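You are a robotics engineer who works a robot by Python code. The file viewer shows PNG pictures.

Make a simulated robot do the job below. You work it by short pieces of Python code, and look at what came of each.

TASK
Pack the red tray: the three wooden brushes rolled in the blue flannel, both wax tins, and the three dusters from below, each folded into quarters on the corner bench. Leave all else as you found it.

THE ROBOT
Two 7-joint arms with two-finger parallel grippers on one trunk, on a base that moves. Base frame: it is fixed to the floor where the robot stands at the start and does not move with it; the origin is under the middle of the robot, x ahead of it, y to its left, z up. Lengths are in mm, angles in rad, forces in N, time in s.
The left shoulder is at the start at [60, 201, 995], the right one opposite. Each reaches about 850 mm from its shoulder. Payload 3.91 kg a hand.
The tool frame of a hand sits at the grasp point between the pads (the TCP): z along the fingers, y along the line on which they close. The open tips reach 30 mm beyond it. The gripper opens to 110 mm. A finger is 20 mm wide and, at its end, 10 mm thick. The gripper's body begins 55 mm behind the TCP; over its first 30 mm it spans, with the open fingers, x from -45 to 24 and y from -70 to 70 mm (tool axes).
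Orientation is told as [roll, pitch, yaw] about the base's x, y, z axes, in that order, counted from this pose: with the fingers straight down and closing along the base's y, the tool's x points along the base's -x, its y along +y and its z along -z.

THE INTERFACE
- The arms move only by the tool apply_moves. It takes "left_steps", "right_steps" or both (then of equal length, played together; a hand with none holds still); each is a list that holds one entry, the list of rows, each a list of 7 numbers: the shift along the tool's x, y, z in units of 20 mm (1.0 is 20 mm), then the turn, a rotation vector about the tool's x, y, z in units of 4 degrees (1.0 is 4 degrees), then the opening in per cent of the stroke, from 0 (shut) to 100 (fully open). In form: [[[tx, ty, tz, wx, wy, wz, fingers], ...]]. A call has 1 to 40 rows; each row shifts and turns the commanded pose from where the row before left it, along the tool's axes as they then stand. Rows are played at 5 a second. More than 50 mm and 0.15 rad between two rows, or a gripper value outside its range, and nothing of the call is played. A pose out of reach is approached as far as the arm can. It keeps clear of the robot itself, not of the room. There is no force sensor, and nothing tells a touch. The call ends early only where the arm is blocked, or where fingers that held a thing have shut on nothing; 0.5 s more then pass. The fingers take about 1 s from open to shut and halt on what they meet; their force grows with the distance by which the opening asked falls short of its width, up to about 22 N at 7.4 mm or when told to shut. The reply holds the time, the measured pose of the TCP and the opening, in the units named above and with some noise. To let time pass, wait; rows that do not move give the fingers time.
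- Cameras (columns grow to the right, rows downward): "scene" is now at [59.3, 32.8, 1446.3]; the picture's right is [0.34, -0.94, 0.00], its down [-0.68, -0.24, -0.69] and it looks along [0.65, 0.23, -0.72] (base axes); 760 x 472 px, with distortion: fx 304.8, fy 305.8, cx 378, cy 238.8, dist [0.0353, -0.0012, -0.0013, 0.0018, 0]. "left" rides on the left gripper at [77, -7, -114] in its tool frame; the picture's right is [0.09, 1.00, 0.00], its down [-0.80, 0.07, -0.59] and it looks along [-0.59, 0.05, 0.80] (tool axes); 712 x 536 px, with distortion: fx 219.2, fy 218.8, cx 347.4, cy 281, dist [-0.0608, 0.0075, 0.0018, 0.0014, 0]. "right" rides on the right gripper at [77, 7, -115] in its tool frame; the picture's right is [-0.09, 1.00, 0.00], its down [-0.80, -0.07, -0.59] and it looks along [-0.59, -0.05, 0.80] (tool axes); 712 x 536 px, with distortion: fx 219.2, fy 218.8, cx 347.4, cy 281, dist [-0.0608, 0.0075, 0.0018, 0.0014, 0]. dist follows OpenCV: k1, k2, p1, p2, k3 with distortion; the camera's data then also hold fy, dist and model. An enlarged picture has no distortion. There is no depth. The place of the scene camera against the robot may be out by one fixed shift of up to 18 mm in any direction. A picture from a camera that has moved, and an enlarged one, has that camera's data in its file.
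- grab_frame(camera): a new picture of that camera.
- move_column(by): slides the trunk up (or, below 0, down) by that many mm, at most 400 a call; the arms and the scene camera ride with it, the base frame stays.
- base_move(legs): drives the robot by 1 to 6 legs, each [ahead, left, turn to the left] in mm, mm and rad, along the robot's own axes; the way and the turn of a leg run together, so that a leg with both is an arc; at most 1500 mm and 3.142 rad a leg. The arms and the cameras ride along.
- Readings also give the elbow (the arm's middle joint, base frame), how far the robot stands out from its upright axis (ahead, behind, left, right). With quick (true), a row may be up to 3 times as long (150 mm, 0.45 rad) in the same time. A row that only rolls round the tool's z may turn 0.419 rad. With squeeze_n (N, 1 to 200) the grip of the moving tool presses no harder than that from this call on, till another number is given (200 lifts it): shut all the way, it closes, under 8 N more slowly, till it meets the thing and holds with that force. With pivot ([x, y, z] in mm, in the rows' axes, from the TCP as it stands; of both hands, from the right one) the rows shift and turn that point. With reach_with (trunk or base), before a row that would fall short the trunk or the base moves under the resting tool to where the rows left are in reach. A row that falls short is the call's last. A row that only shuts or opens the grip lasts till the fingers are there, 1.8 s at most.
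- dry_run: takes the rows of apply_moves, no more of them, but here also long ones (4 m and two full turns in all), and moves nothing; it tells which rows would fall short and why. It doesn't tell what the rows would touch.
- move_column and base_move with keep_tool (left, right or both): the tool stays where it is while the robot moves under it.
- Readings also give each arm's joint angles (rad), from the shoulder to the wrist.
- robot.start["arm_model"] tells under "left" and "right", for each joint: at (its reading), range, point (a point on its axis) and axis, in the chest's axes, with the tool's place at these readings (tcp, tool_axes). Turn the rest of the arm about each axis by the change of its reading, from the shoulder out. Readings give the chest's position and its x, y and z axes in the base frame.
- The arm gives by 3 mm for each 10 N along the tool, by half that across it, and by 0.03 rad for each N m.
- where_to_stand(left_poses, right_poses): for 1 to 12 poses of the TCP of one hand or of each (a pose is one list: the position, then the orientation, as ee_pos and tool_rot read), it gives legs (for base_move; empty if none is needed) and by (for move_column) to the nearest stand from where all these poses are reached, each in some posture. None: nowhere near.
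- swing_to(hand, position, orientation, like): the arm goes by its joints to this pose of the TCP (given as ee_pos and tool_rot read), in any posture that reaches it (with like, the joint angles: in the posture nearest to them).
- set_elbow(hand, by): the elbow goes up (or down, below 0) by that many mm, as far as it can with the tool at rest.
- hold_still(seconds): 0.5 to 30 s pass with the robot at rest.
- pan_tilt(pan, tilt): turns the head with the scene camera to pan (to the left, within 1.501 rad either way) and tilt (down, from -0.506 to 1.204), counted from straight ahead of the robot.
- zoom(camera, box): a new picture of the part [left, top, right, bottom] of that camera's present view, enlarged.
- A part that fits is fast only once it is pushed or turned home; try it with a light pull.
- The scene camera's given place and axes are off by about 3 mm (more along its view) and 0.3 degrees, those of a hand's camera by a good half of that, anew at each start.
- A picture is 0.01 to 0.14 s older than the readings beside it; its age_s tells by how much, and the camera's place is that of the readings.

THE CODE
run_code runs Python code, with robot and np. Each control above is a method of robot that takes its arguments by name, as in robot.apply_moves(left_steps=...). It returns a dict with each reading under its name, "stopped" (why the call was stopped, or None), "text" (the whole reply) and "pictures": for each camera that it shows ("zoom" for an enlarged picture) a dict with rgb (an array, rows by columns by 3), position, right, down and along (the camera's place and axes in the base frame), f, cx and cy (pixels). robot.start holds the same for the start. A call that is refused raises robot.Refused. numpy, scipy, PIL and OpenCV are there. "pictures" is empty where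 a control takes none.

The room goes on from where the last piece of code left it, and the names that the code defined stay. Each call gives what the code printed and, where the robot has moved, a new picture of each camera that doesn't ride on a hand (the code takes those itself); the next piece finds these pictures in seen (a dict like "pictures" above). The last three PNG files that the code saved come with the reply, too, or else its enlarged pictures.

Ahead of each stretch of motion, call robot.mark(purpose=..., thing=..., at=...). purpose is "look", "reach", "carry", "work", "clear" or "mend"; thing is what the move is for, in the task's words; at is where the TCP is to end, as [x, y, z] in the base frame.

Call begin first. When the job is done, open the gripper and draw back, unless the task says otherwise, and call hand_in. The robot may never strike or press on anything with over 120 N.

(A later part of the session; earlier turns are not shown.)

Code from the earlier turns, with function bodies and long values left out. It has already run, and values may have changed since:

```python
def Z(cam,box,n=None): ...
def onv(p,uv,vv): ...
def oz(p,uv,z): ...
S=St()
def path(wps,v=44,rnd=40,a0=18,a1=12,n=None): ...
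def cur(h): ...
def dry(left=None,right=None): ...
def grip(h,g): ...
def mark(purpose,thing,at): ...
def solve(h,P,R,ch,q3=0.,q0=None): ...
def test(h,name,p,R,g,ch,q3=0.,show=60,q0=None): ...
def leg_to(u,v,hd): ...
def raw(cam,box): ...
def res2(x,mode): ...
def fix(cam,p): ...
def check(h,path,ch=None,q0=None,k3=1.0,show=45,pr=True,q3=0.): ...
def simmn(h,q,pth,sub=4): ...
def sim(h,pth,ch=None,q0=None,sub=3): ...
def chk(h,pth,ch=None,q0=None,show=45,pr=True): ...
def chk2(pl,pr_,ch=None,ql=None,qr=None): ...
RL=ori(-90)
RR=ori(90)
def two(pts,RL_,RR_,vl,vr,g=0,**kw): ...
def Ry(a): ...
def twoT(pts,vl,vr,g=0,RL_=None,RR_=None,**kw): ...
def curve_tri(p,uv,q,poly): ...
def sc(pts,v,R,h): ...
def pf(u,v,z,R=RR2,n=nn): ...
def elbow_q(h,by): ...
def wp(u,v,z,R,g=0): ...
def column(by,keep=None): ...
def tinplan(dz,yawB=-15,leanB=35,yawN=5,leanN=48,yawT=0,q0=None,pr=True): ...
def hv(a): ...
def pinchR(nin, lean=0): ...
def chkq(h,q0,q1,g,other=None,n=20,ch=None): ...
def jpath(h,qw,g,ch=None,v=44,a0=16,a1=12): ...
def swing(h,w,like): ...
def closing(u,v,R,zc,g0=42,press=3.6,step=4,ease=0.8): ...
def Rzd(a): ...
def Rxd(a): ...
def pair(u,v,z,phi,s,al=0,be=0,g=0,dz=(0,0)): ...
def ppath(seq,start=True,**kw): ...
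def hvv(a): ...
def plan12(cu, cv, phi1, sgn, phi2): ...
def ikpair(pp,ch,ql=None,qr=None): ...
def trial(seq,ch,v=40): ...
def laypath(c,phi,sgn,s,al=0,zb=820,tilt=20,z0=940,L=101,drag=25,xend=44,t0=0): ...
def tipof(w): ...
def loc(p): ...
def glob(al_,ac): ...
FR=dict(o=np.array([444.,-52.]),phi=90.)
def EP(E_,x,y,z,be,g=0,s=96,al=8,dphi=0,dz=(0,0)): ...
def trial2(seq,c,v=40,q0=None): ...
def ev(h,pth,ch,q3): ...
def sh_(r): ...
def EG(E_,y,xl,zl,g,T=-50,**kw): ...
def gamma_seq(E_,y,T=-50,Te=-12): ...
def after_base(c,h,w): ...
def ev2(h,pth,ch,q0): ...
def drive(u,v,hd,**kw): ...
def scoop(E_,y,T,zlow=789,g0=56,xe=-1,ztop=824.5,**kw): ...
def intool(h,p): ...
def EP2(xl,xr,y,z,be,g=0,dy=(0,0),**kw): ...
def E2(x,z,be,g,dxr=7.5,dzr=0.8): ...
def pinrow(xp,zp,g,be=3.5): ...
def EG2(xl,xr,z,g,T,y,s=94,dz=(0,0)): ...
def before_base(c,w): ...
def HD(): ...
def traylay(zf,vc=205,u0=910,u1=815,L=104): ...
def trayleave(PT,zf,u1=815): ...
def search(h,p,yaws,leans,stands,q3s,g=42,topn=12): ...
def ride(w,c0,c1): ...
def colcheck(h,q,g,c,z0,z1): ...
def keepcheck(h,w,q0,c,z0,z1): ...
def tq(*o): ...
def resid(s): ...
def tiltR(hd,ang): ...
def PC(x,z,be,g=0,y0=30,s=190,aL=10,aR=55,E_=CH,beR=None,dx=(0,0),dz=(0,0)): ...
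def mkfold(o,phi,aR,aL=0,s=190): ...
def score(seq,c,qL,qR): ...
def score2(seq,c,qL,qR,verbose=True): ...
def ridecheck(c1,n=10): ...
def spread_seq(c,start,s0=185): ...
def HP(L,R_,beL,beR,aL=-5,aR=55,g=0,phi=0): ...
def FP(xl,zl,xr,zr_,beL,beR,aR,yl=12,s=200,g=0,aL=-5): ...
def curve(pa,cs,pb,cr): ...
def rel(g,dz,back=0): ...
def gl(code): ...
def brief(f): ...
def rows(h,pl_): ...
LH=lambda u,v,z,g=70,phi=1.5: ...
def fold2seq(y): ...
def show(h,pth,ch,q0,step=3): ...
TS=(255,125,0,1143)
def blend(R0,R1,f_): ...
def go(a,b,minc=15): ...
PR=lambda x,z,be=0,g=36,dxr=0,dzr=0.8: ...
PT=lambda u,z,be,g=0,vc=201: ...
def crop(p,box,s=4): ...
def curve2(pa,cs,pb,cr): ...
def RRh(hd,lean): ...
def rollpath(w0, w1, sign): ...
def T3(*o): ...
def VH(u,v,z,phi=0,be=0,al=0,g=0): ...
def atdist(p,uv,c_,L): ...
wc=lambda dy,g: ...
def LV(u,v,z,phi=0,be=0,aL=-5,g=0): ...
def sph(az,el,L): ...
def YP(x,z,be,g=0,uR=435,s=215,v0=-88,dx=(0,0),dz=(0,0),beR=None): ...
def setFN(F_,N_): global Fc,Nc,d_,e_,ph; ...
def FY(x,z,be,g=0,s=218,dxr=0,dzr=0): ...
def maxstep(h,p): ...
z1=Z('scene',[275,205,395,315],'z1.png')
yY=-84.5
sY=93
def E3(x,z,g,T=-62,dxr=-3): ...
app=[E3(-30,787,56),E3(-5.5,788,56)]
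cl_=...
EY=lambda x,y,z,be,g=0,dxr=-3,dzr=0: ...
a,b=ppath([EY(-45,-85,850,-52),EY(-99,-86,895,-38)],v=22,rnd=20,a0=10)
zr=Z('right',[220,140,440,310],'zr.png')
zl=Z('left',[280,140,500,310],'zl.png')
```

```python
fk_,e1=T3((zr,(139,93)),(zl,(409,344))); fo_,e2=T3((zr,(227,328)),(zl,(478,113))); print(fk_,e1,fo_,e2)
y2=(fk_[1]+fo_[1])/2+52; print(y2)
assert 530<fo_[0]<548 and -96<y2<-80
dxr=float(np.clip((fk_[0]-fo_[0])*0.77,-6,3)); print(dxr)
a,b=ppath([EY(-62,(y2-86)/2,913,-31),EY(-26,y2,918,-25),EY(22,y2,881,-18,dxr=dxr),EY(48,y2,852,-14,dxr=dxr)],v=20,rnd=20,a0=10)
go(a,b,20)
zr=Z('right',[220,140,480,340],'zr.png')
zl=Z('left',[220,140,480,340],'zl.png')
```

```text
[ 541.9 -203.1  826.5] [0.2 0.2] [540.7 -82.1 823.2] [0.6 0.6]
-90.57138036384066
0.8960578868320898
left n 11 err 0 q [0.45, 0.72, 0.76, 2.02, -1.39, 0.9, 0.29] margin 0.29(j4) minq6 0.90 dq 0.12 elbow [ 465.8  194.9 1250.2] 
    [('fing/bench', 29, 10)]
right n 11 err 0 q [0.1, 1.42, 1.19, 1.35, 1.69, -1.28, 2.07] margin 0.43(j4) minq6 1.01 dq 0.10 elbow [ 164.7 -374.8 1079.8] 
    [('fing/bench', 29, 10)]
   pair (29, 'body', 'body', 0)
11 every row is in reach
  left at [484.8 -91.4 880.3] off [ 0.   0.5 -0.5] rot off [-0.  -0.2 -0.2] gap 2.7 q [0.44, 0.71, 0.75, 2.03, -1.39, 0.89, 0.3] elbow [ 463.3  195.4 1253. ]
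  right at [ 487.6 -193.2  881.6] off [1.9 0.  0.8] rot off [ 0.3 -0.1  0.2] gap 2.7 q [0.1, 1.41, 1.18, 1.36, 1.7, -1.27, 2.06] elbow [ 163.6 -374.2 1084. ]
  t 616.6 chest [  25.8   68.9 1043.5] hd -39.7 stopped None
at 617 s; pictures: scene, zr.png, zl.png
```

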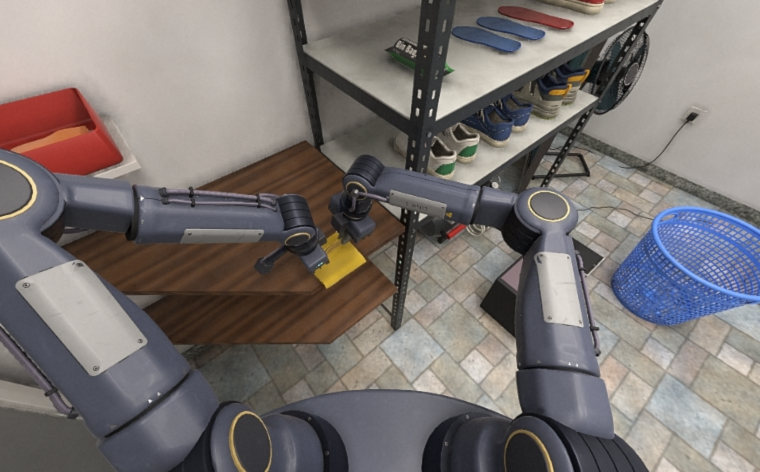

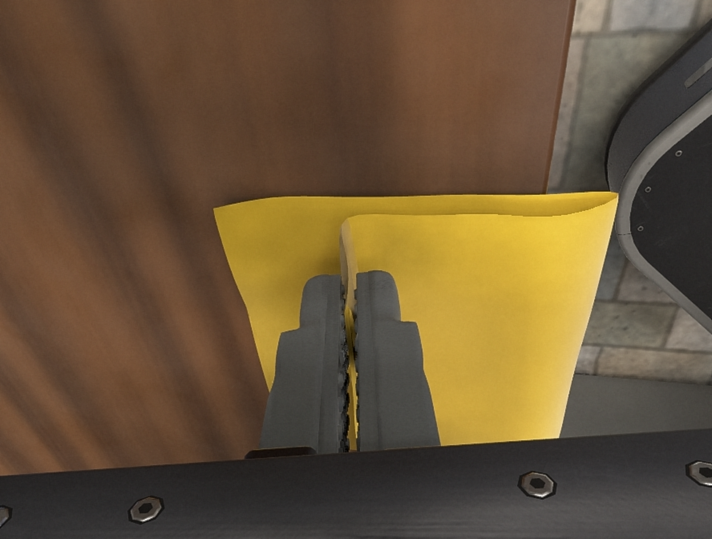

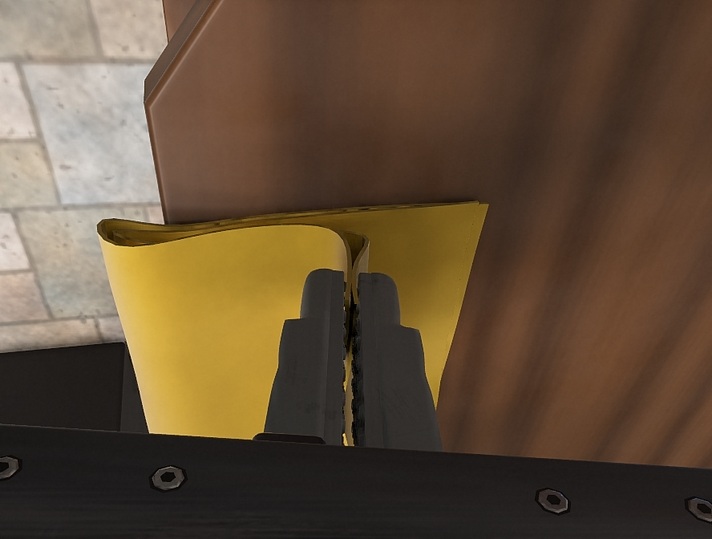

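```python
z1=Z('scene',[295,205,395,305],'z1.png')
print('far R',oz(zr,(214,208),826),'far L',oz(zl,(489,205),823),oz(zl,(478,201),821))
print('crease',oz(zl,(97,228),823),oz(zr,(617,193),822))
```

```text
far R [ 544.5 -202.1  826. ] far L [543.9 -81.8 823. ] [540.7 -81.3 821. ]
crease [423.9 -84.3 823. ] [ 424.8 -208.6  822. ]
at 617 s; pictures: z1.png
```

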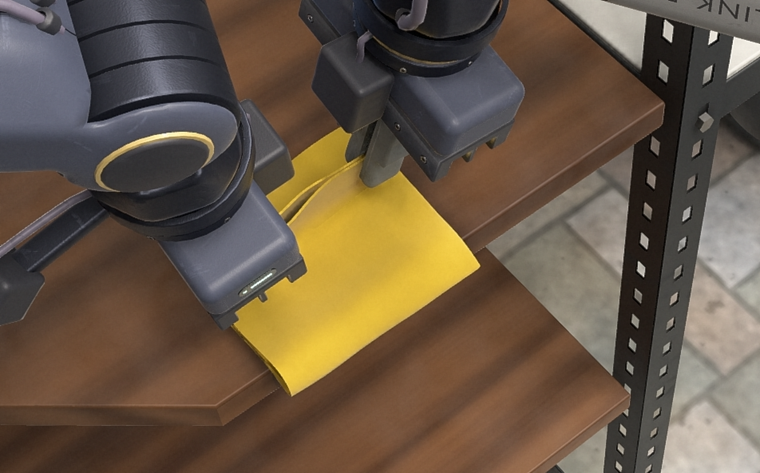

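```python
x0=73.5
a,b=ppath([EY(x0,y2,832,-10,dxr=0,dzr=1)],v=12,a0=8,a1=5)
go(a,b,20)
rr_=[EY(x0+dx,y2,z,-10,g,dxr=0,dzr=1) for dx,z,g in [(5,833.5,12),(9.5,834.5,21),(13.5,836,29),(16,839,34),(16,847,35),(14,858,36),(10,868,37)]]
a=[x[0] for x in rr_]; b=[x[1] for x in rr_]
mark('clear','yellow duster',a[-1][0])
go(a,b,20)
zr=Z('right',[220,120,500,340],'zr.png')
zl=Z('left',[200,120,480,340],'zl.png')
z1=Z('scene',[285,205,385,305],'z1.png')
```

```text
left n 4 err 0 q [0.51, 0.78, 0.74, 1.92, -1.32, 0.88, 0.14] margin 0.65(j4) minq6 0.88 dq 0.05 elbow [ 481.6  199.7 1228.8] 
    [('fing/bench', 9, 3)]
right n 4 err 0 q [0.01, 1.48, 1.16, 1.16, 1.73, -1.33, 1.97] margin 0.58(j2) minq6 1.29 dq 0.07 elbow [ 192.4 -349.2 1070.3] 
    [('fing/bench', 10, 3)]
   pair (29, 'body', 'body', 0)
4 every row is in reach
  left at [512.7 -91.6 860.9] off [ 0.3  0.3 -0.4] rot off [-0.1 -0.1 -0.1] gap 2.7 q [0.51, 0.78, 0.74, 1.92, -1.32, 0.87, 0.14] elbow [ 479.8  200.3 1231. ]
  right at [ 514.5 -191.8  864.9] off [2.2 1.5 2.6] rot off [ 0.2 -0.3  0.4] gap 3.0 q [0.01, 1.48, 1.16, 1.16, 1.74, -1.33, 1.96] elbow [ 191.6 -347.9 1073. ]
  t 617.9 chest [  25.9   69.4 1043.6] hd -39.7 stopped None
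left n 7 err 0 q [0.53, 0.72, 0.8, 1.88, -1.21, 0.94, 0.03] margin 0.75(j4) minq6 0.88 dq 0.03 elbow [ 470.1  211.2 1244.3] 
    [('fing/bench', 10, 0)]
right n 7 err 0 q [-0.04, 1.44, 1.18, 1.09, 1.77, -1.39, 1.94] margin 0.57(j2) minq6 1.33 dq 0.03 elbow [ 198.2 -339.3 1088.2] 
    [('fing/bench', 11, 0)]
   pair (29, 'body', 'body', 0)
7 every row is in reach
  left at [523.1 -91.5 896.8] off [ 0.7  0.4 -0.5] rot off [-0.1  0.1 -0.1] gap 36.9 q [0.54, 0.72, 0.82, 1.88, -1.21, 0.94, 0.04] elbow [ 469.8  214.3 1244. ]
  right at [ 524.  -192.5  898.9] off [1.7 0.8 0.6] rot off [ 0.1  0.2 -0.2] gap 36.9 q [-0.04, 1.44, 1.18, 1.08, 1.78, -1.39, 1.94] elbow [ 197.4 -337.2 1091. ]
  t 620.1 chest [  26.1   69.2 1044. ] hd -39.7 stopped None
at 620 s; pictures: scene, zr.png, zl.png, z1.png
```

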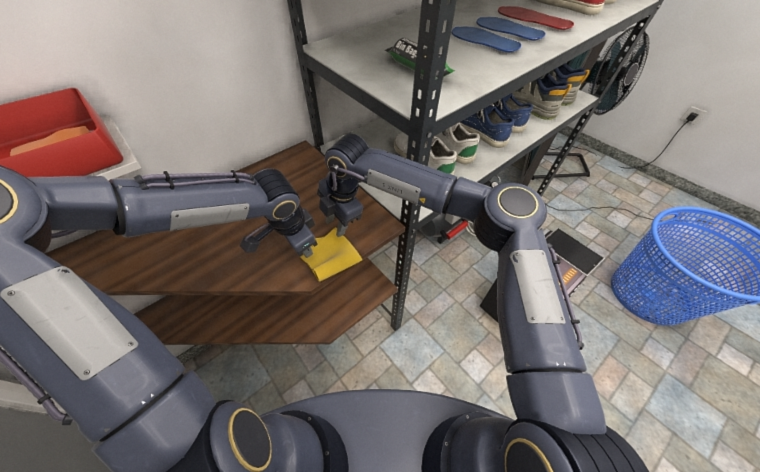

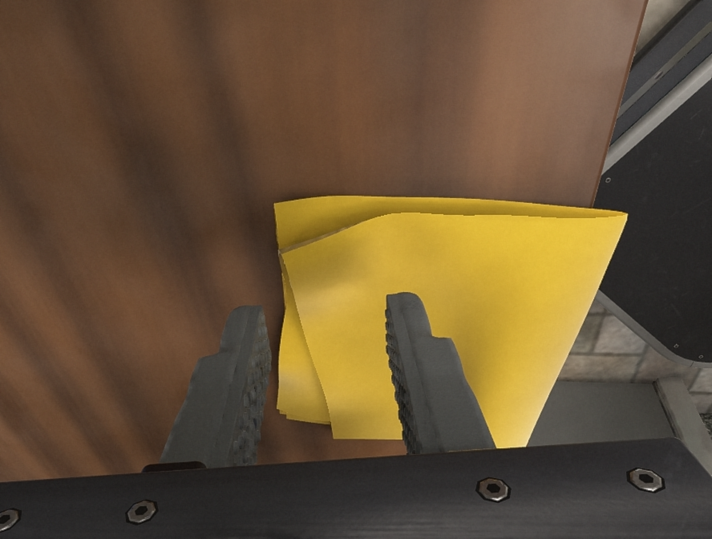

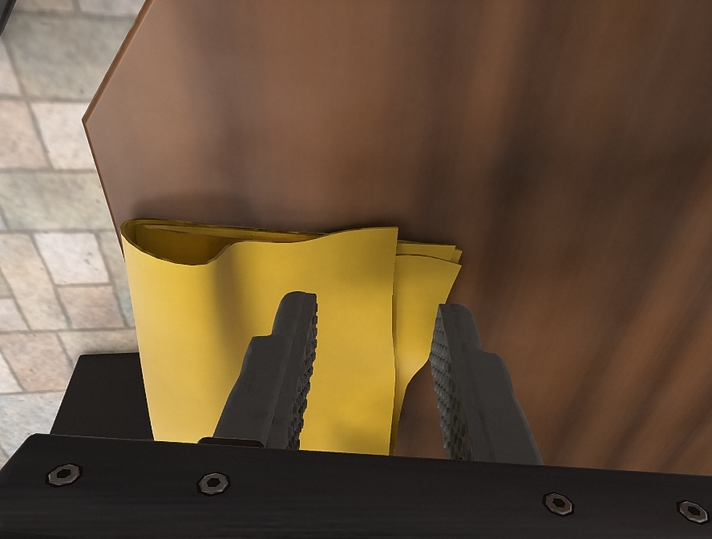

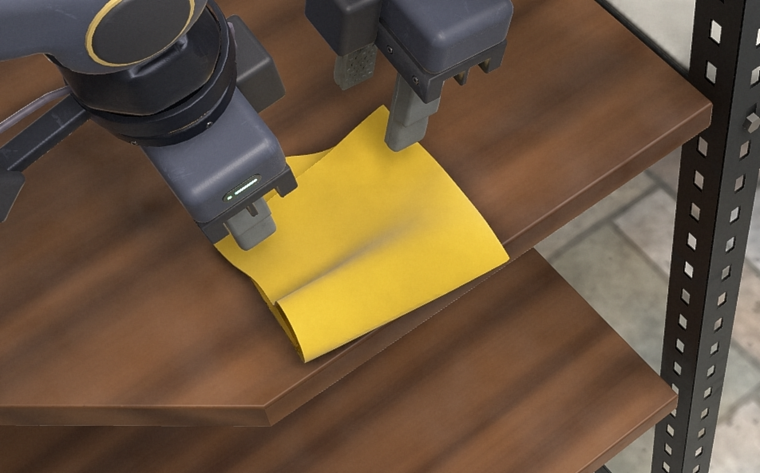

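```python
print('crease L',tq((z1,(305,363)),(zl,(121,230))))
print('crease R',tq((z1,(509,260)),(zr,(628,213))))
print('loop L top',tq((z1,(276,303)),(zl,(200,265))))
print('top L corner',tq((zl,(398,228)),(zr,(333,439))))
print('3rd L',tq((zl,(462,265)),(zr,(277,409))),'2nd',tq((zl,(462,251)),(zr,(280,414))),'1st',oz(zl,(455,245),821))
print('top R',tq((z1,(384,105)),(zr,(274,203))), 'vs',oz(zr,(280,250),830),oz(zr,(274,203),822),oz(z1,(384,105),835))
zr2=Z('right',[300,180,400,300],'zr2.png')
```

```text
crease L [446.4 -82.1 827. ] [1.1 1.1]
crease R [ 432.5 -201.3  821.8] [0.1 0.1]
loop L top [473.1 -84.8 846.9] [0.1 0.1]
top L corner [541.  -82.1 827. ] [0.3 0.3]
3rd L [569.7 -99.3 823.6] [0.1 0.1] 2nd [569.2 -94.  822.1] [0.2 0.2] 1st [566. -92. 821.]
top R [ 554.5 -208.7  829.5] [3.5 3.5] vs [ 551.8 -193.1  830. ] [ 553.6 -207.5  822. ] [ 554.4 -205.6  835. ]
at 620 s; pictures: zr2.png
```

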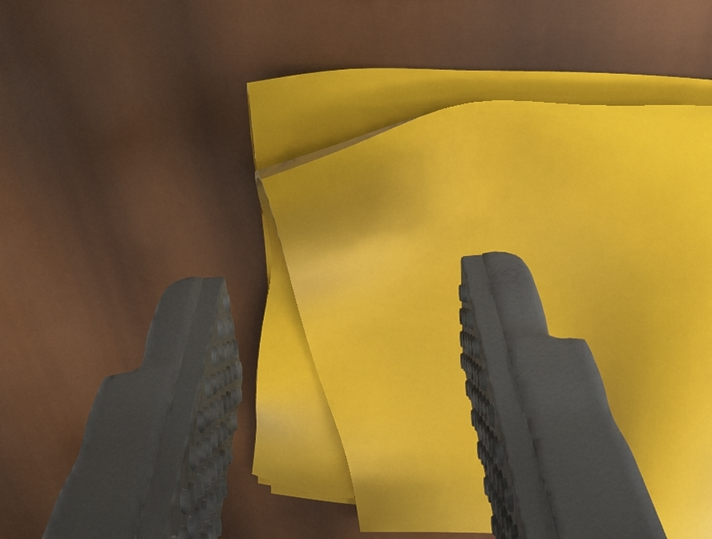

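```python
phY=84; dY=hvv(phY-90)
def LF(un,z,g,be=-1.0,v0=-97):
    # left hand from its NEAR finger's centre: un along the cloth's side, z of that finger
    c_=np.array([446.4,v0])+dY*(un-446.4+5+g/2)
    return wp(*c_,z+(5+g/2)*np.sin(np.radians(-be)),Rzd(phY-90)@Ry(be)@Rxd(-6)@RL,g)
RF=lambda u,v,z,g=36: wp(u,v,z,Rzd(phY-90)@Rxd(8)@RR,g)
la=path([cur('left'),LF(461,862,12,-3),LF(458,851,10,-2)],v=22,rnd=8,a1=6)
rb=path([cur('right'),RF(490,-190,850),RF(488,-190,834)],n=len(la),rnd=8)
la+=[LF(459,846,10,-2),LF(462,841,10,-2),LF(465,836,10,-2),LF(468,831,10,-2),LF(469,827,10,-2),LF(469,825,10,-2)]
rb+=[RF(488,-190,829),RF(488,-190,826.5)]
for g in (18,27,36,45,54,63,72,72): la.append(LF(469,825,g,-2.2))
print(maxstep('left',la),maxstep('right',rb))
rb+=[rb[-1]]*(len(la)-len(rb))
mark('mend','yellow duster (smooth the top layer)',la[-1][0])
go(la,rb,12)
zr=Z('right',[220,120,500,340],'zr.png')
zl=Z('left',[200,120,480,340],'zl.png')
z1=Z('scene',[285,205,385,305],'z1.png')
```

```text
(np.float64(18.5), np.float64(0.057)) (np.float64(13.4), np.float64(0.073))
left n 19 err 0 q [0.54, 0.86, 0.8, 1.81, -1.16, 0.98, -0.12] margin 0.73(j4) minq6 0.95 dq 0.04 elbow [ 496.3  197.8 1205.2] 
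    [('fing/bench', 4, 17)]
right n 19 err 0 q [-0.01, 1.48, 1.13, 1.12, 1.81, -1.46, 2.06] margin 0.52(j6) minq6 1.41 dq 0.04 elbow [ 197.3 -343.5 1073.1] 
    [('fing/bench', 6, 6)]
   pair (20, 'body', 'body', 9)
19 every row is in reach
  left at [ 508.4 -101.   858.9] off [-0.4 -0.6  2.5] rot off [ 0.   0.6 -0.1] gap 72.6 q [0.54, 0.85, 0.81, 1.8, -1.13, 0.99, -0.13] elbow [ 494.   198.6 1207. ]
  right at [ 489.2 -193.7  856.7] off [1.7 0.5 0.5] rot off [ 0.2 -0.2  0.3] gap 35.7 q [-0.01, 1.49, 1.14, 1.12, 1.8, -1.47, 2.06] elbow [ 196.4 -343.2 1071. ]
  t 624.0 chest [  25.5   69.3 1042.8] hd -39.8 stopped None
at 624 s; pictures: scene, zr.png, zl.png, z1.png
```

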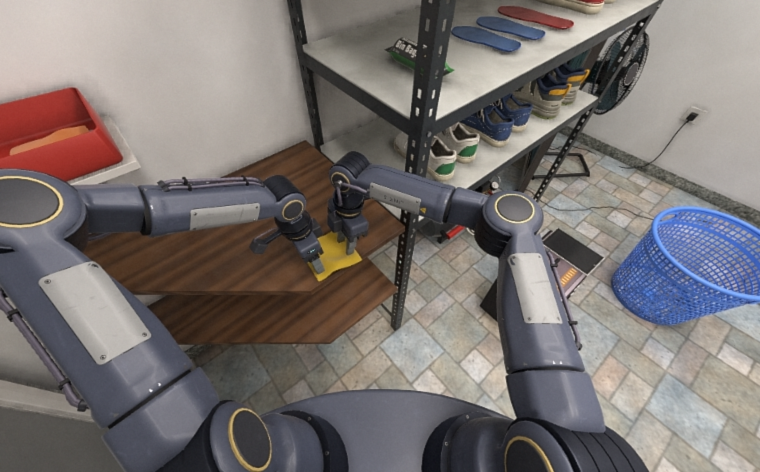

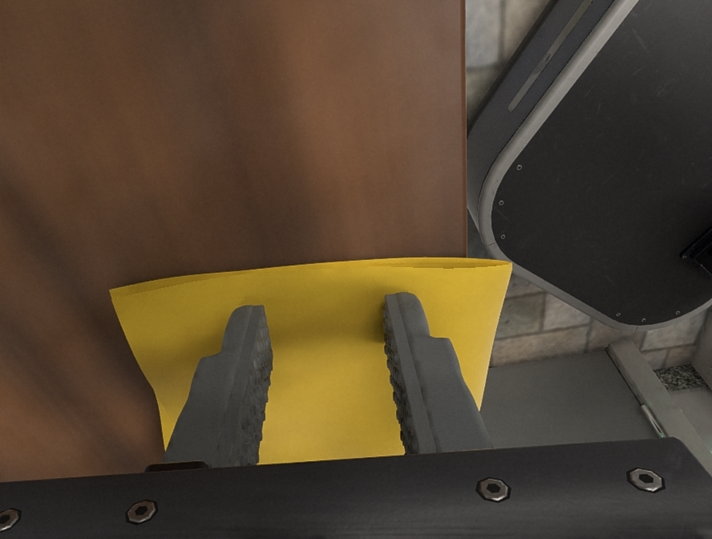

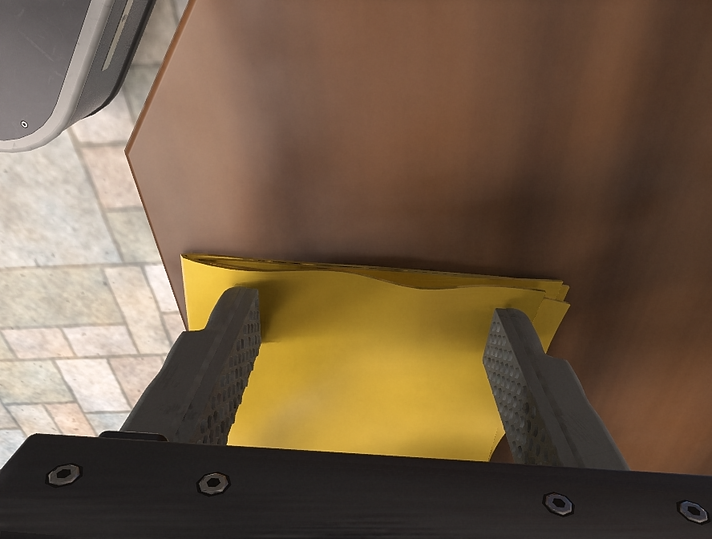

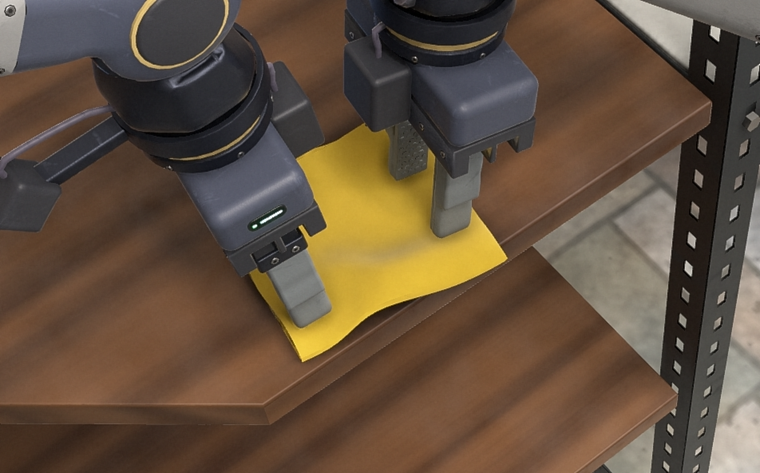

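```python
print('top',oz(zl,(545,291),827),'3rd',oz(zl,(571,305),824),'2nd',oz(zl,(570,287),822))
l1=LF(469,826,72,0.3); r1=RF(488,-190,826.3)
cY=np.array([500,-146,0.])
def mv(w,f_):
    A=Rzd(6.5*f_); return (cY+np.array([-16*f_,0,0])+A@(w[0]-cY),A@w[1],w[2])
fs=(0,0,0.08,0.25,0.45,0.65,0.85,1,1)
la=[mv(l1,f_) for f_ in fs]; rb=[mv(r1,f_) for f_ in fs]
mark('work','yellow duster (draw the crease over the bench edge)',la[-1][0])
go(la,rb,12)
zr=Z('right',[220,120,500,340],'zr.png')
zl=Z('left',[200,120,480,340],'zl.png')
z1=Z('scene',[285,205,385,305],'z1.png')
```

```text
top [560.7 -93.8 827. ] 3rd [ 571.4 -101.   824. ] 2nd [570.4 -95.5 822. ]
left n 9 err 0 q [0.52, 0.85, 0.79, 1.84, -1.12, 0.96, 0.02] margin 0.81(j4) minq6 0.96 dq 0.04 elbow [ 492.3  194.7 1210.5] 
    [('fing/bench', 5, 4)]
right n 9 err 0 q [0.01, 1.48, 1.15, 1.15, 1.8, -1.48, 1.97] margin 0.53(j6) minq6 1.47 dq 0.02 elbow [ 191.8 -349.2 1069.7] 
    [('fing/bench', 5, 2)]
   pair (22, 'body', 'body', 0)
9 every row is in reach
  left at [ 490.6 -100.3  857.4] off [ 1.7 -0.6  1.8] rot off [-0.1  0.3 -0.2] gap 71.8 q [0.53, 0.85, 0.81, 1.84, -1.12, 0.98, 0.01] elbow [ 492.8  198.  1209. ]
  right at [ 478.6 -194.4  856.1] off [1.5 0.9 0.1] rot off [0.  0.  0.3] gap 35.7 q [0.01, 1.48, 1.14, 1.15, 1.8, -1.48, 1.97] elbow [ 191.3 -348.8 1071. ]
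  t 626.1 chest [  25.8   69.3 1042.9] hd -39.7 stopped None
at 626 s; pictures: scene, zr.png, zl.png, z1.png
```

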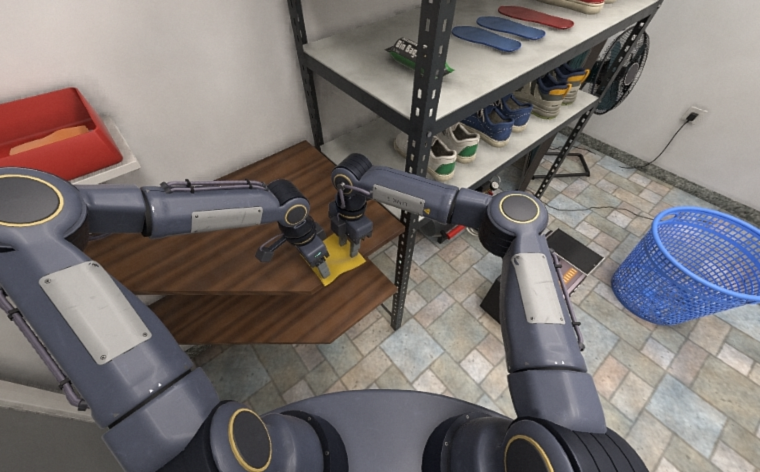

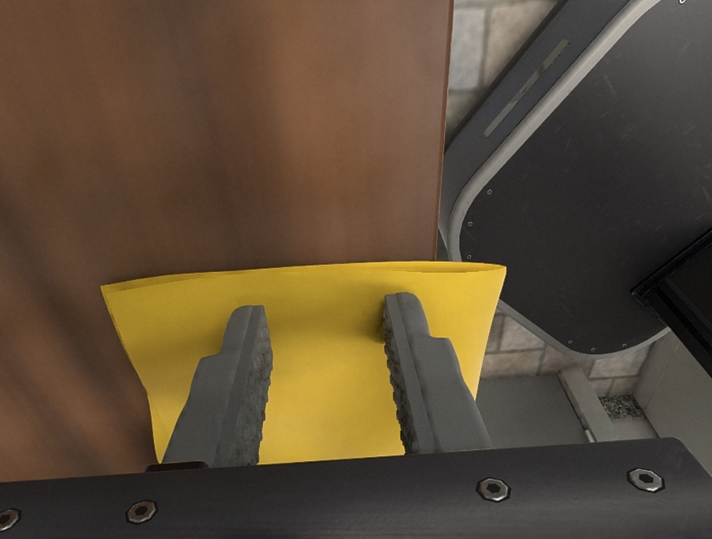

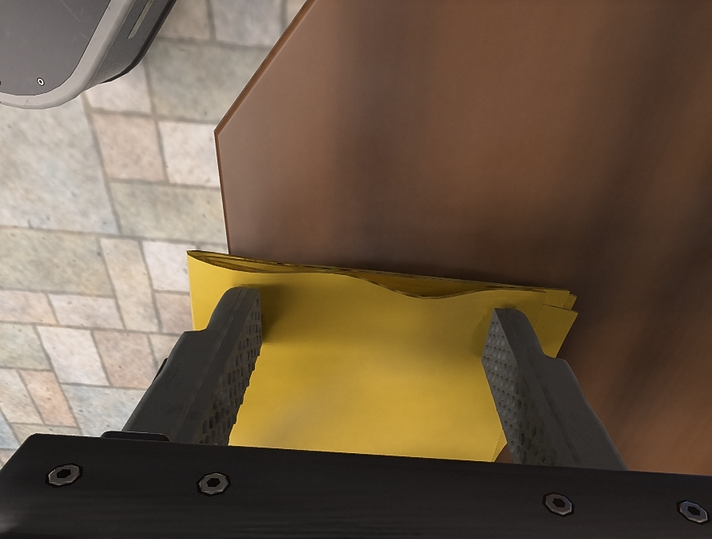

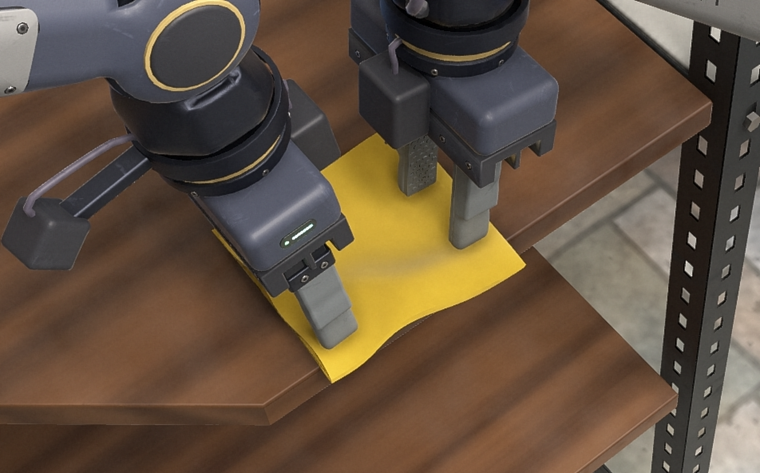

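```python
kl,e1=T3((z1,(332,382)),(zl,(187,251))); kr,e2=T3((z1,(526,265)),(zr,(507,266))); print(kl,e1,kr,e2)
y3=(kl[1]+kr[1])/2+52; print(y3)
up=lambda w,dz,g=None:(w[0]+np.array([0,0,dz]),w[1],w[2] if g is None else g)
seq=[(up(cur('left'),16),up(cur('right'),16)),EP(FR,38,y3,874,-14,52,s=93),EP(FR,-15,y3,878,-42,54,s=94),EG(FR,y3,-52,830,56,-56,s=94),EG(FR,y3,-40,802,56,-62,s=94)]
a,b=ppath(seq,v=34,rnd=20,a0=7)
mark('reach','yellow duster (crease of the quarter fold)',a[-1][0])
go(a[:4],b[:4],12)
zr=Z('right',[220,120,500,340],'zr.png')
zl=Z('left',[200,120,480,340],'zl.png')
z1=Z('scene',[285,205,385,305],'z1.png')
```

```text
[430.5 -86.6 821.1] [0.1 0.1] [ 422.6 -205.2  823.6] [0.1 0.1]
-93.89063796680585
left n 4 err 0 q [0.47, 0.72, 0.81, 1.96, -1.23, 0.94, 0.17] margin 0.69(j4) minq6 0.94 dq 0.09 elbow [ 467.7  198.9 1247.9] 
    [('fing/bench', 12, 0)]
right n 4 err 0 q [0.08, 1.39, 1.19, 1.32, 1.76, -1.38, 2.04] margin 0.51(j6) minq6 1.38 dq 0.09 elbow [ 167.8 -370.8 1089.1] 
    [('fing/bench', 12, 0)]
   pair (22, 'body', 'body', 0)
4 every row is in reach
  left at [480.7 -97.2 891.1] off [ 0.8 -0.4 -0.4] rot off [0.2 0.  0. ] gap 59.3 q [0.46, 0.71, 0.8, 1.96, -1.22, 0.94, 0.17] elbow [ 465.2  197.9 1250. ]
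  right at [ 476.9 -195.6  891.8] off [ 1.3  0.5 -0.3] rot off [ 0.1 -0.   0.2] gap 46.7 q [0.08, 1.39, 1.19, 1.32, 1.77, -1.37, 2.04] elbow [ 166.1 -369.8 1091. ]
  t 628.0 chest [  25.9   69.  1042.8] hd -39.7 stopped None
at 628 s; pictures: scene, zr.png, zl.png, z1.png
```

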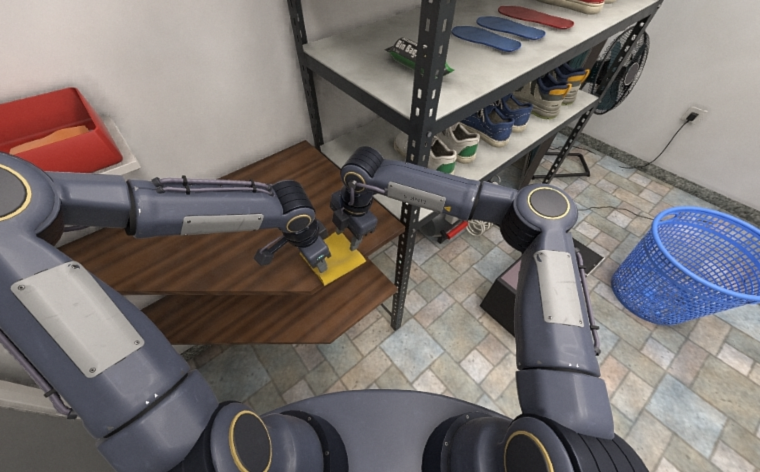

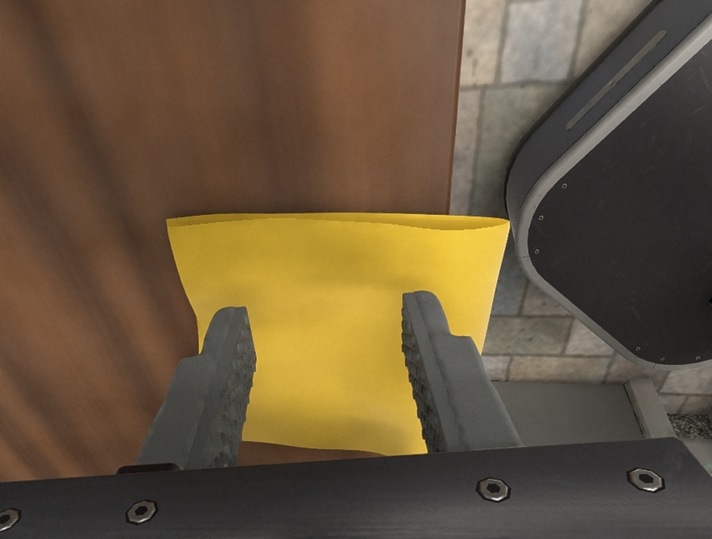

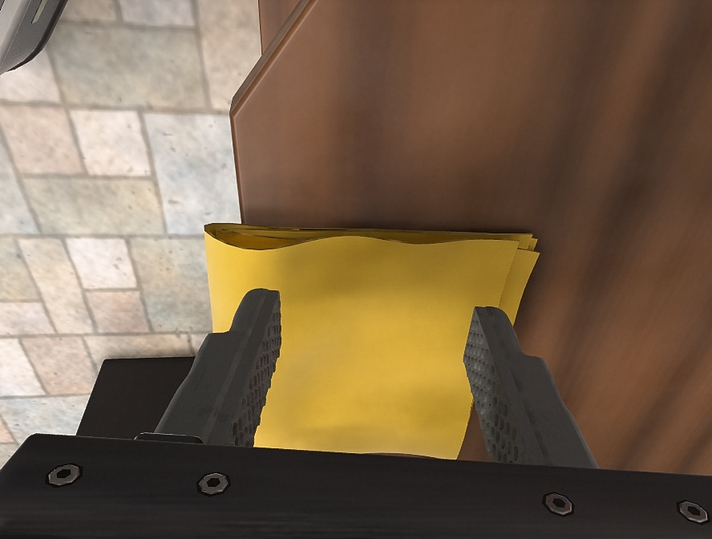

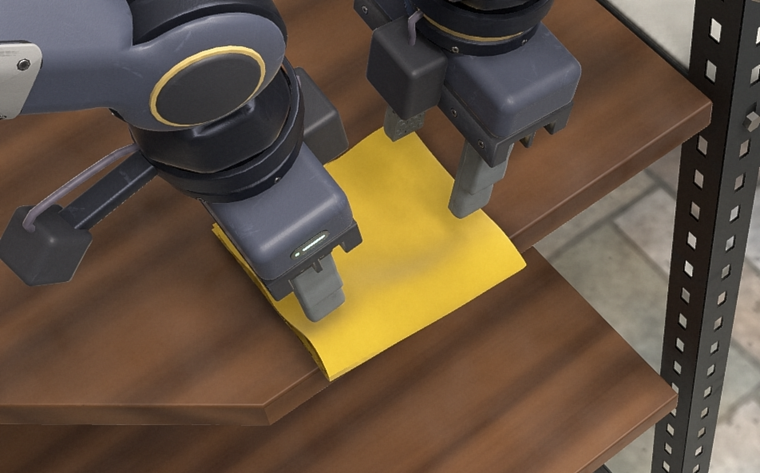

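```python
a,b=ppath([EP(FR,-15,y3,878,-42,54,s=94),EG(FR,y3,-52,830,56,-56,s=94),EG(FR,y3,-40,802,56,-62,s=94)],v=34,rnd=20)
go(a,b,15)
zr=Z('right',[220,140,480,340],'zr.png')
zl=Z('left',[220,140,480,340],'zl.png')
```

```text
left n 11 err 0 q [-0.29, 1.23, 0.36, 2.28, -2.02, 1.74, 1.48] margin 0.27(j6) minq6 0.92 dq 0.17 elbow [ 404.3  -45.1 1180.5] 
    [('fing/bench', 34, 10)]
right n 11 err 0 q [0.79, 1.64, 1.09, 2.16, 0.35, -0.75, 2.63] margin 0.36(j7) minq6 0.75 dq 0.22 elbow [ -13.2 -441.9  937.2] 
    [('fing/bench', 34, 10)]
   pair (26, 'body', 'body', 0)
11 every row is in reach
  left at [392.2 -94.1 839.7] off [ 1.3  0.7 -1. ] rot off [ 0.1 -0.  -0.2] gap 54.7 q [-0.31, 1.22, 0.33, 2.28, -2.02, 1.71, 1.49] elbow [ 398.4  -46.6 1186. ]
  right at [ 392.2 -197.3  840.1] off [ 1.3 -0.3 -0.6] rot off [ 0.1 -0.4  0.3] gap 56.6 q [0.79, 1.66, 1.09, 2.15, 0.35, -0.74, 2.62] elbow [ -15.3 -439.8  934. ]
  t 631.4 chest [  24.8   68.4 1043.3] hd -39.7 stopped None
at 631 s; pictures: scene, zr.png, zl.png
```

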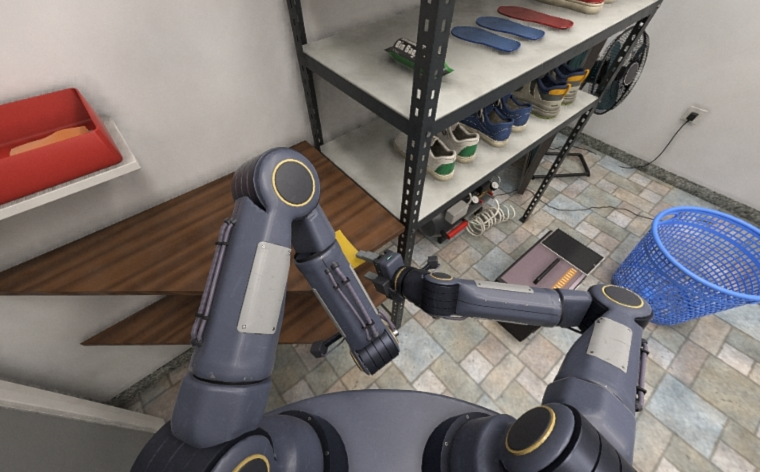

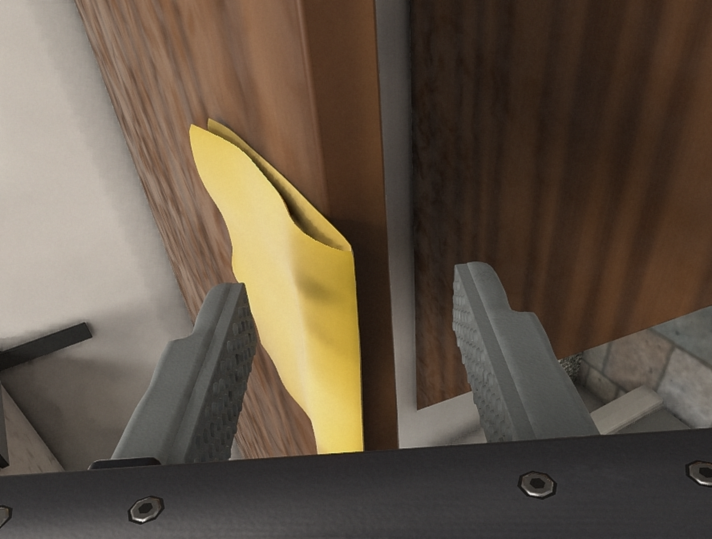

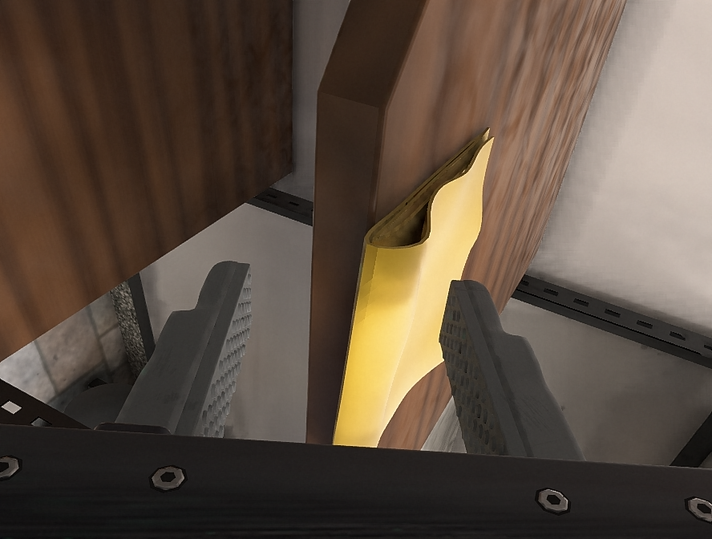

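```python
T_=-66
pR=[(-26,802,56),(-13,801,56),(-7,802,56),(-5.5,808,52),(-5.5,814,46),(-5,819,40),(-4,823,34),(-2.5,825,26),(-2,826,18),(-2,827,12),(-2,827,0),(-2,828,0),(-2,828,0)]
pL=[(-26,802,56),(-13,801,56),(-7,802,56),(-5,808,52),(-5,814,46),(-4.5,819,40),(-4,823,36),(-3.5,826,33),(-3,829,31),(-2,831,30),(-2,832,30),(-2,832.5,30),(-1,833,30),(2.5,833,29),(6,833,27),(7,833,19),(7,833.5,12),(7,834,0),(7,834,0)]
pR+=[pR[-1]]*(len(pL)-len(pR))
Ts=[-63.5,-65]+[T_]*30
a=[EG(FR,y3,x,z,g,T,s=94)[0] for (x,z,g),T in zip(pL,Ts)]; b=[EG(FR,y3,x,z,g,T,s=94)[1] for (x,z,g),T in zip(pR,Ts)]
mark('reach','yellow duster (crease of the quarter fold)',a[-1][0])
go(a,b,15)
zr=Z('right',[270,170,430,300],'zr.png')
zl=Z('left',[270,170,430,300],'zl.png')
```

```text
left n 19 err 0 q [-0.28, 1.19, 0.26, 2.26, -2.1, 1.71, 1.46] margin 0.29(j6) minq6 1.69 dq 0.04 elbow [ 405.9  -37.7 1190.3] 
    [('fing/bench', 3, 5)]
right n 19 err 0 q [0.77, 1.72, 1.1, 2.08, 0.27, -0.71, 2.61] margin 0.33(j2) minq6 0.70 dq 0.04 elbow [  -4.1 -432.4  914.6] 
    [('fing/bench', 4, 5)]
   pair (30, 'body', 'body', 0)
19 every row is in reach
  left at [423.7 -94.2 845.7] off [-0.1  0.5 -0.4] rot off [ 0.1 -0.4 -0.3] gap 8.0 q [-0.29, 1.2, 0.25, 2.26, -2.1, 1.71, 1.47] elbow [ 403.2  -38.7 1191. ]
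  right at [ 416.6 -196.8  839.8] off [ 1.7  0.2 -0.3] rot off [ 0.4 -0.  -0. ] gap 6.5 q [0.78, 1.73, 1.1, 2.08, 0.27, -0.71, 2.61] elbow [  -4.5 -429.7  913. ]
  t 635.3 chest [  24.8   68.4 1043.3] hd -39.7 stopped None
at 635 s; pictures: scene, zr.png, zl.png
```

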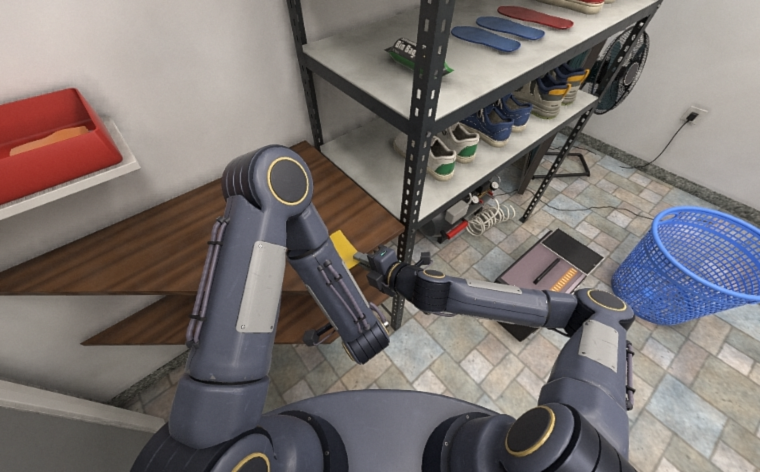

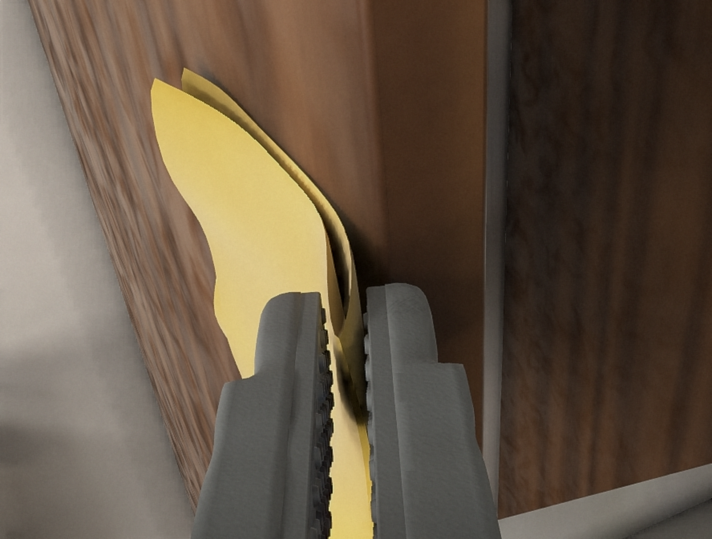

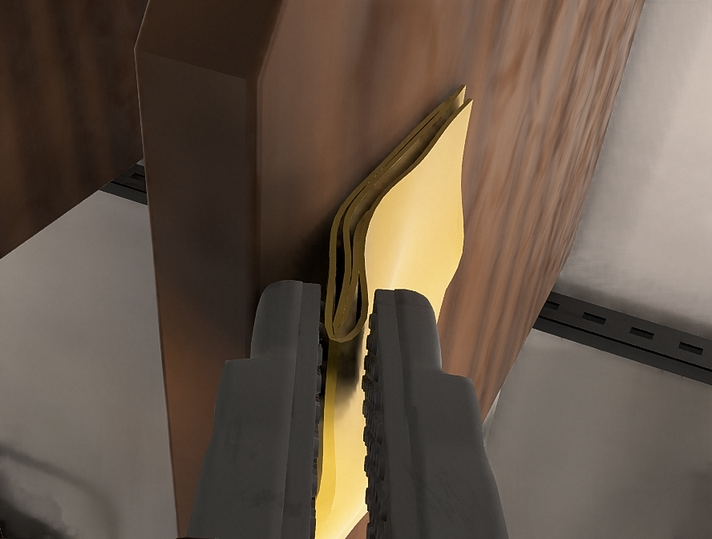

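```python
sO=94.4
uu,vv,phi_,be_=522,-165,54,-35
hold=pair(uu,vv,1190,phi_,sO,7,be_)
a1,b1=ppath([EP2(9,4,y3,884,-56,s=sO),EP(FR,24,y3,950,-47,s=sO),pair((468+uu)/2+5,(-146+vv)/2,1070,(90+phi_)/2+3,sO,7,-41),hold],v=36,a0=10)
mark('carry','yellow duster',a1[-1][0])
go(a1,b1)
assert min(S.g.values())>3.5
print(ridecheck(TS))
zr=Z('right',[220,140,480,340],'zr.png')
zl=Z('left',[220,140,480,340],'zl.png')
```

```text
left n 14 err 0 q [0.29, 0.15, 0.71, 1.5, -0.59, 1.06, -1.1] margin 0.33(j4) minq6 0.87 dq 0.29 elbow [ 317.5  251.9 1352.8] 
    [('fing/bench', 13, 0)]
right n 14 err 0 q [-0.21, 0.92, 1.34, 1.15, 1.64, -1.62, 2.63] margin 0.37(j7) minq6 0.73 dq 0.25 elbow [ 132.1 -306.3 1254.4] 
    [('fing/bench', 8, 0)]
   pair (25, 'body', 'body', 10)
14 every row is in reach
  left at [ 537.4 -113.6 1214.4] off [-0.7  0.3  0. ] rot off [-0.2 -0.3 -0.2] gap 8.0 q [0.28, 0.14, 0.7, 1.51, -0.59, 1.06, -1.1] elbow [ 315.5  254.5 1353. ]
  right at [ 477.9 -195.6 1213.9] off [-0.4  0.5 -0.5] rot off [-0.2 -0.4  0.2] gap 6.5 q [-0.2, 0.9, 1.31, 1.17, 1.67, -1.59, 2.63] elbow [ 124.9 -304.9 1261. ]
  t 639.4 chest [  25.3   69.3 1043.3] hd -39.7 stopped None
[]
at 640 s; pictures: scene, zr.png, zl.png
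```

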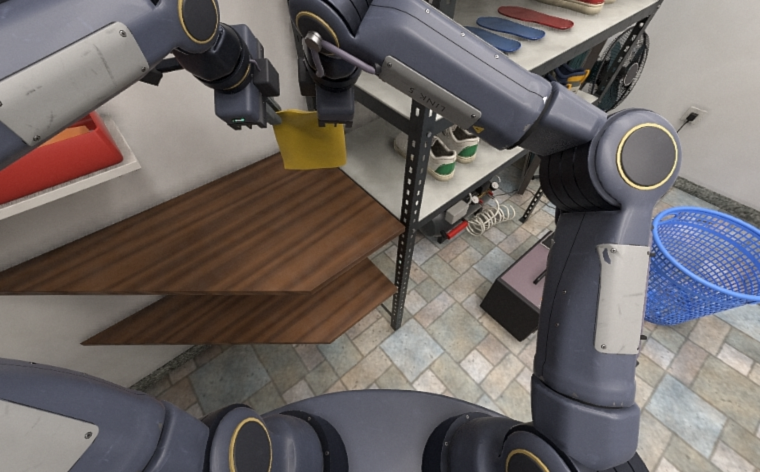

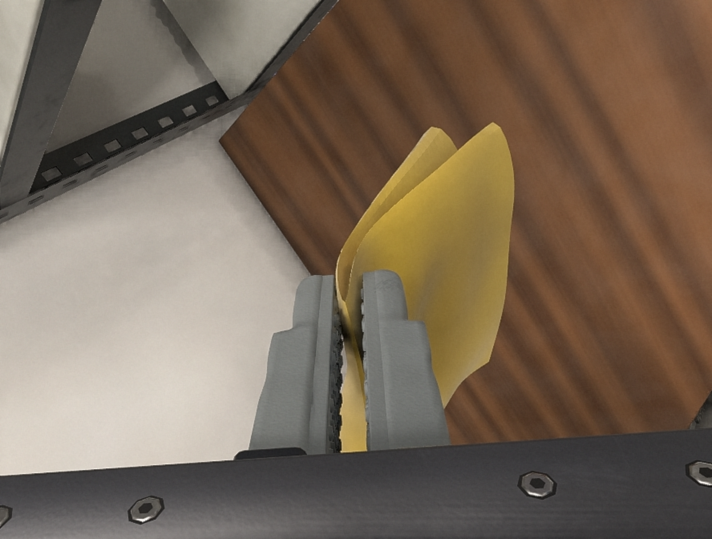

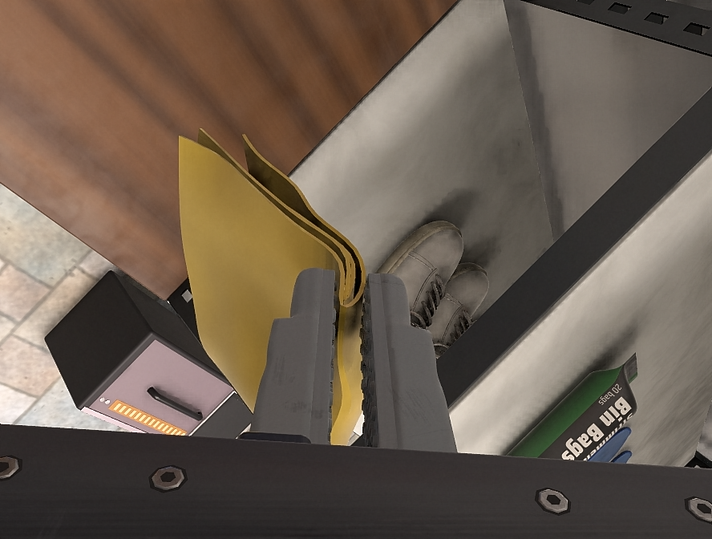

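```python
mark('carry','yellow duster',ride(cur('left'),(S.c[0],S.c[1],HD(),S.c[2]),TS)[0])
column(100)
drive(255,125,0)
zs=Z('scene',[260,100,400,220],'zs.png'); zr=Z('right',[220,90,520,320],'zr.png'); zl=Z('left',[200,100,500,330],'zl.png')
```

```text
left at [ 538.3 -114.1 1313.3] off [ 0.2 -0.3 -1.1] rot off [-0.2 -0.3 -0.2] gap 8.0 q [0.3, 0.15, 0.72, 1.52, -0.6, 1.06, -1.09] elbow [ 316.8  255.1 1453. ]
  right at [ 478.6 -195.8 1312.7] off [ 0.3  0.3 -1.7] rot off [-0.2 -0.4  0.2] gap 6.5 q [-0.2, 0.91, 1.33, 1.17, 1.65, -1.6, 2.64] elbow [ 127.4 -306.9 1358. ]
  t 641.9 chest [  25.7   69.2 1143.8] hd -39.7 stopped None
  left at [ 763.2  314.2 1313.5] off [0. 0. 0.] rot off [0. 0. 0.] gap 7.6 q [0.3, 0.15, 0.72, 1.51, -0.6, 1.07, -1.09] elbow [ 358.3  456.5 1452. ]
  right at [ 769.7  213.4 1313.6] off [0. 0. 0.] rot off [0. 0. 0.] gap 6.5 q [-0.2, 0.91, 1.33, 1.16, 1.65, -1.6, 2.63] elbow [ 570.7  -96.1 1358. ]
  t 644.6 chest [ 251.8  126.8 1143.7] hd 0.1 stopped None
at 646 s; pictures: scene, zs.png, zr.png, zl.png
```

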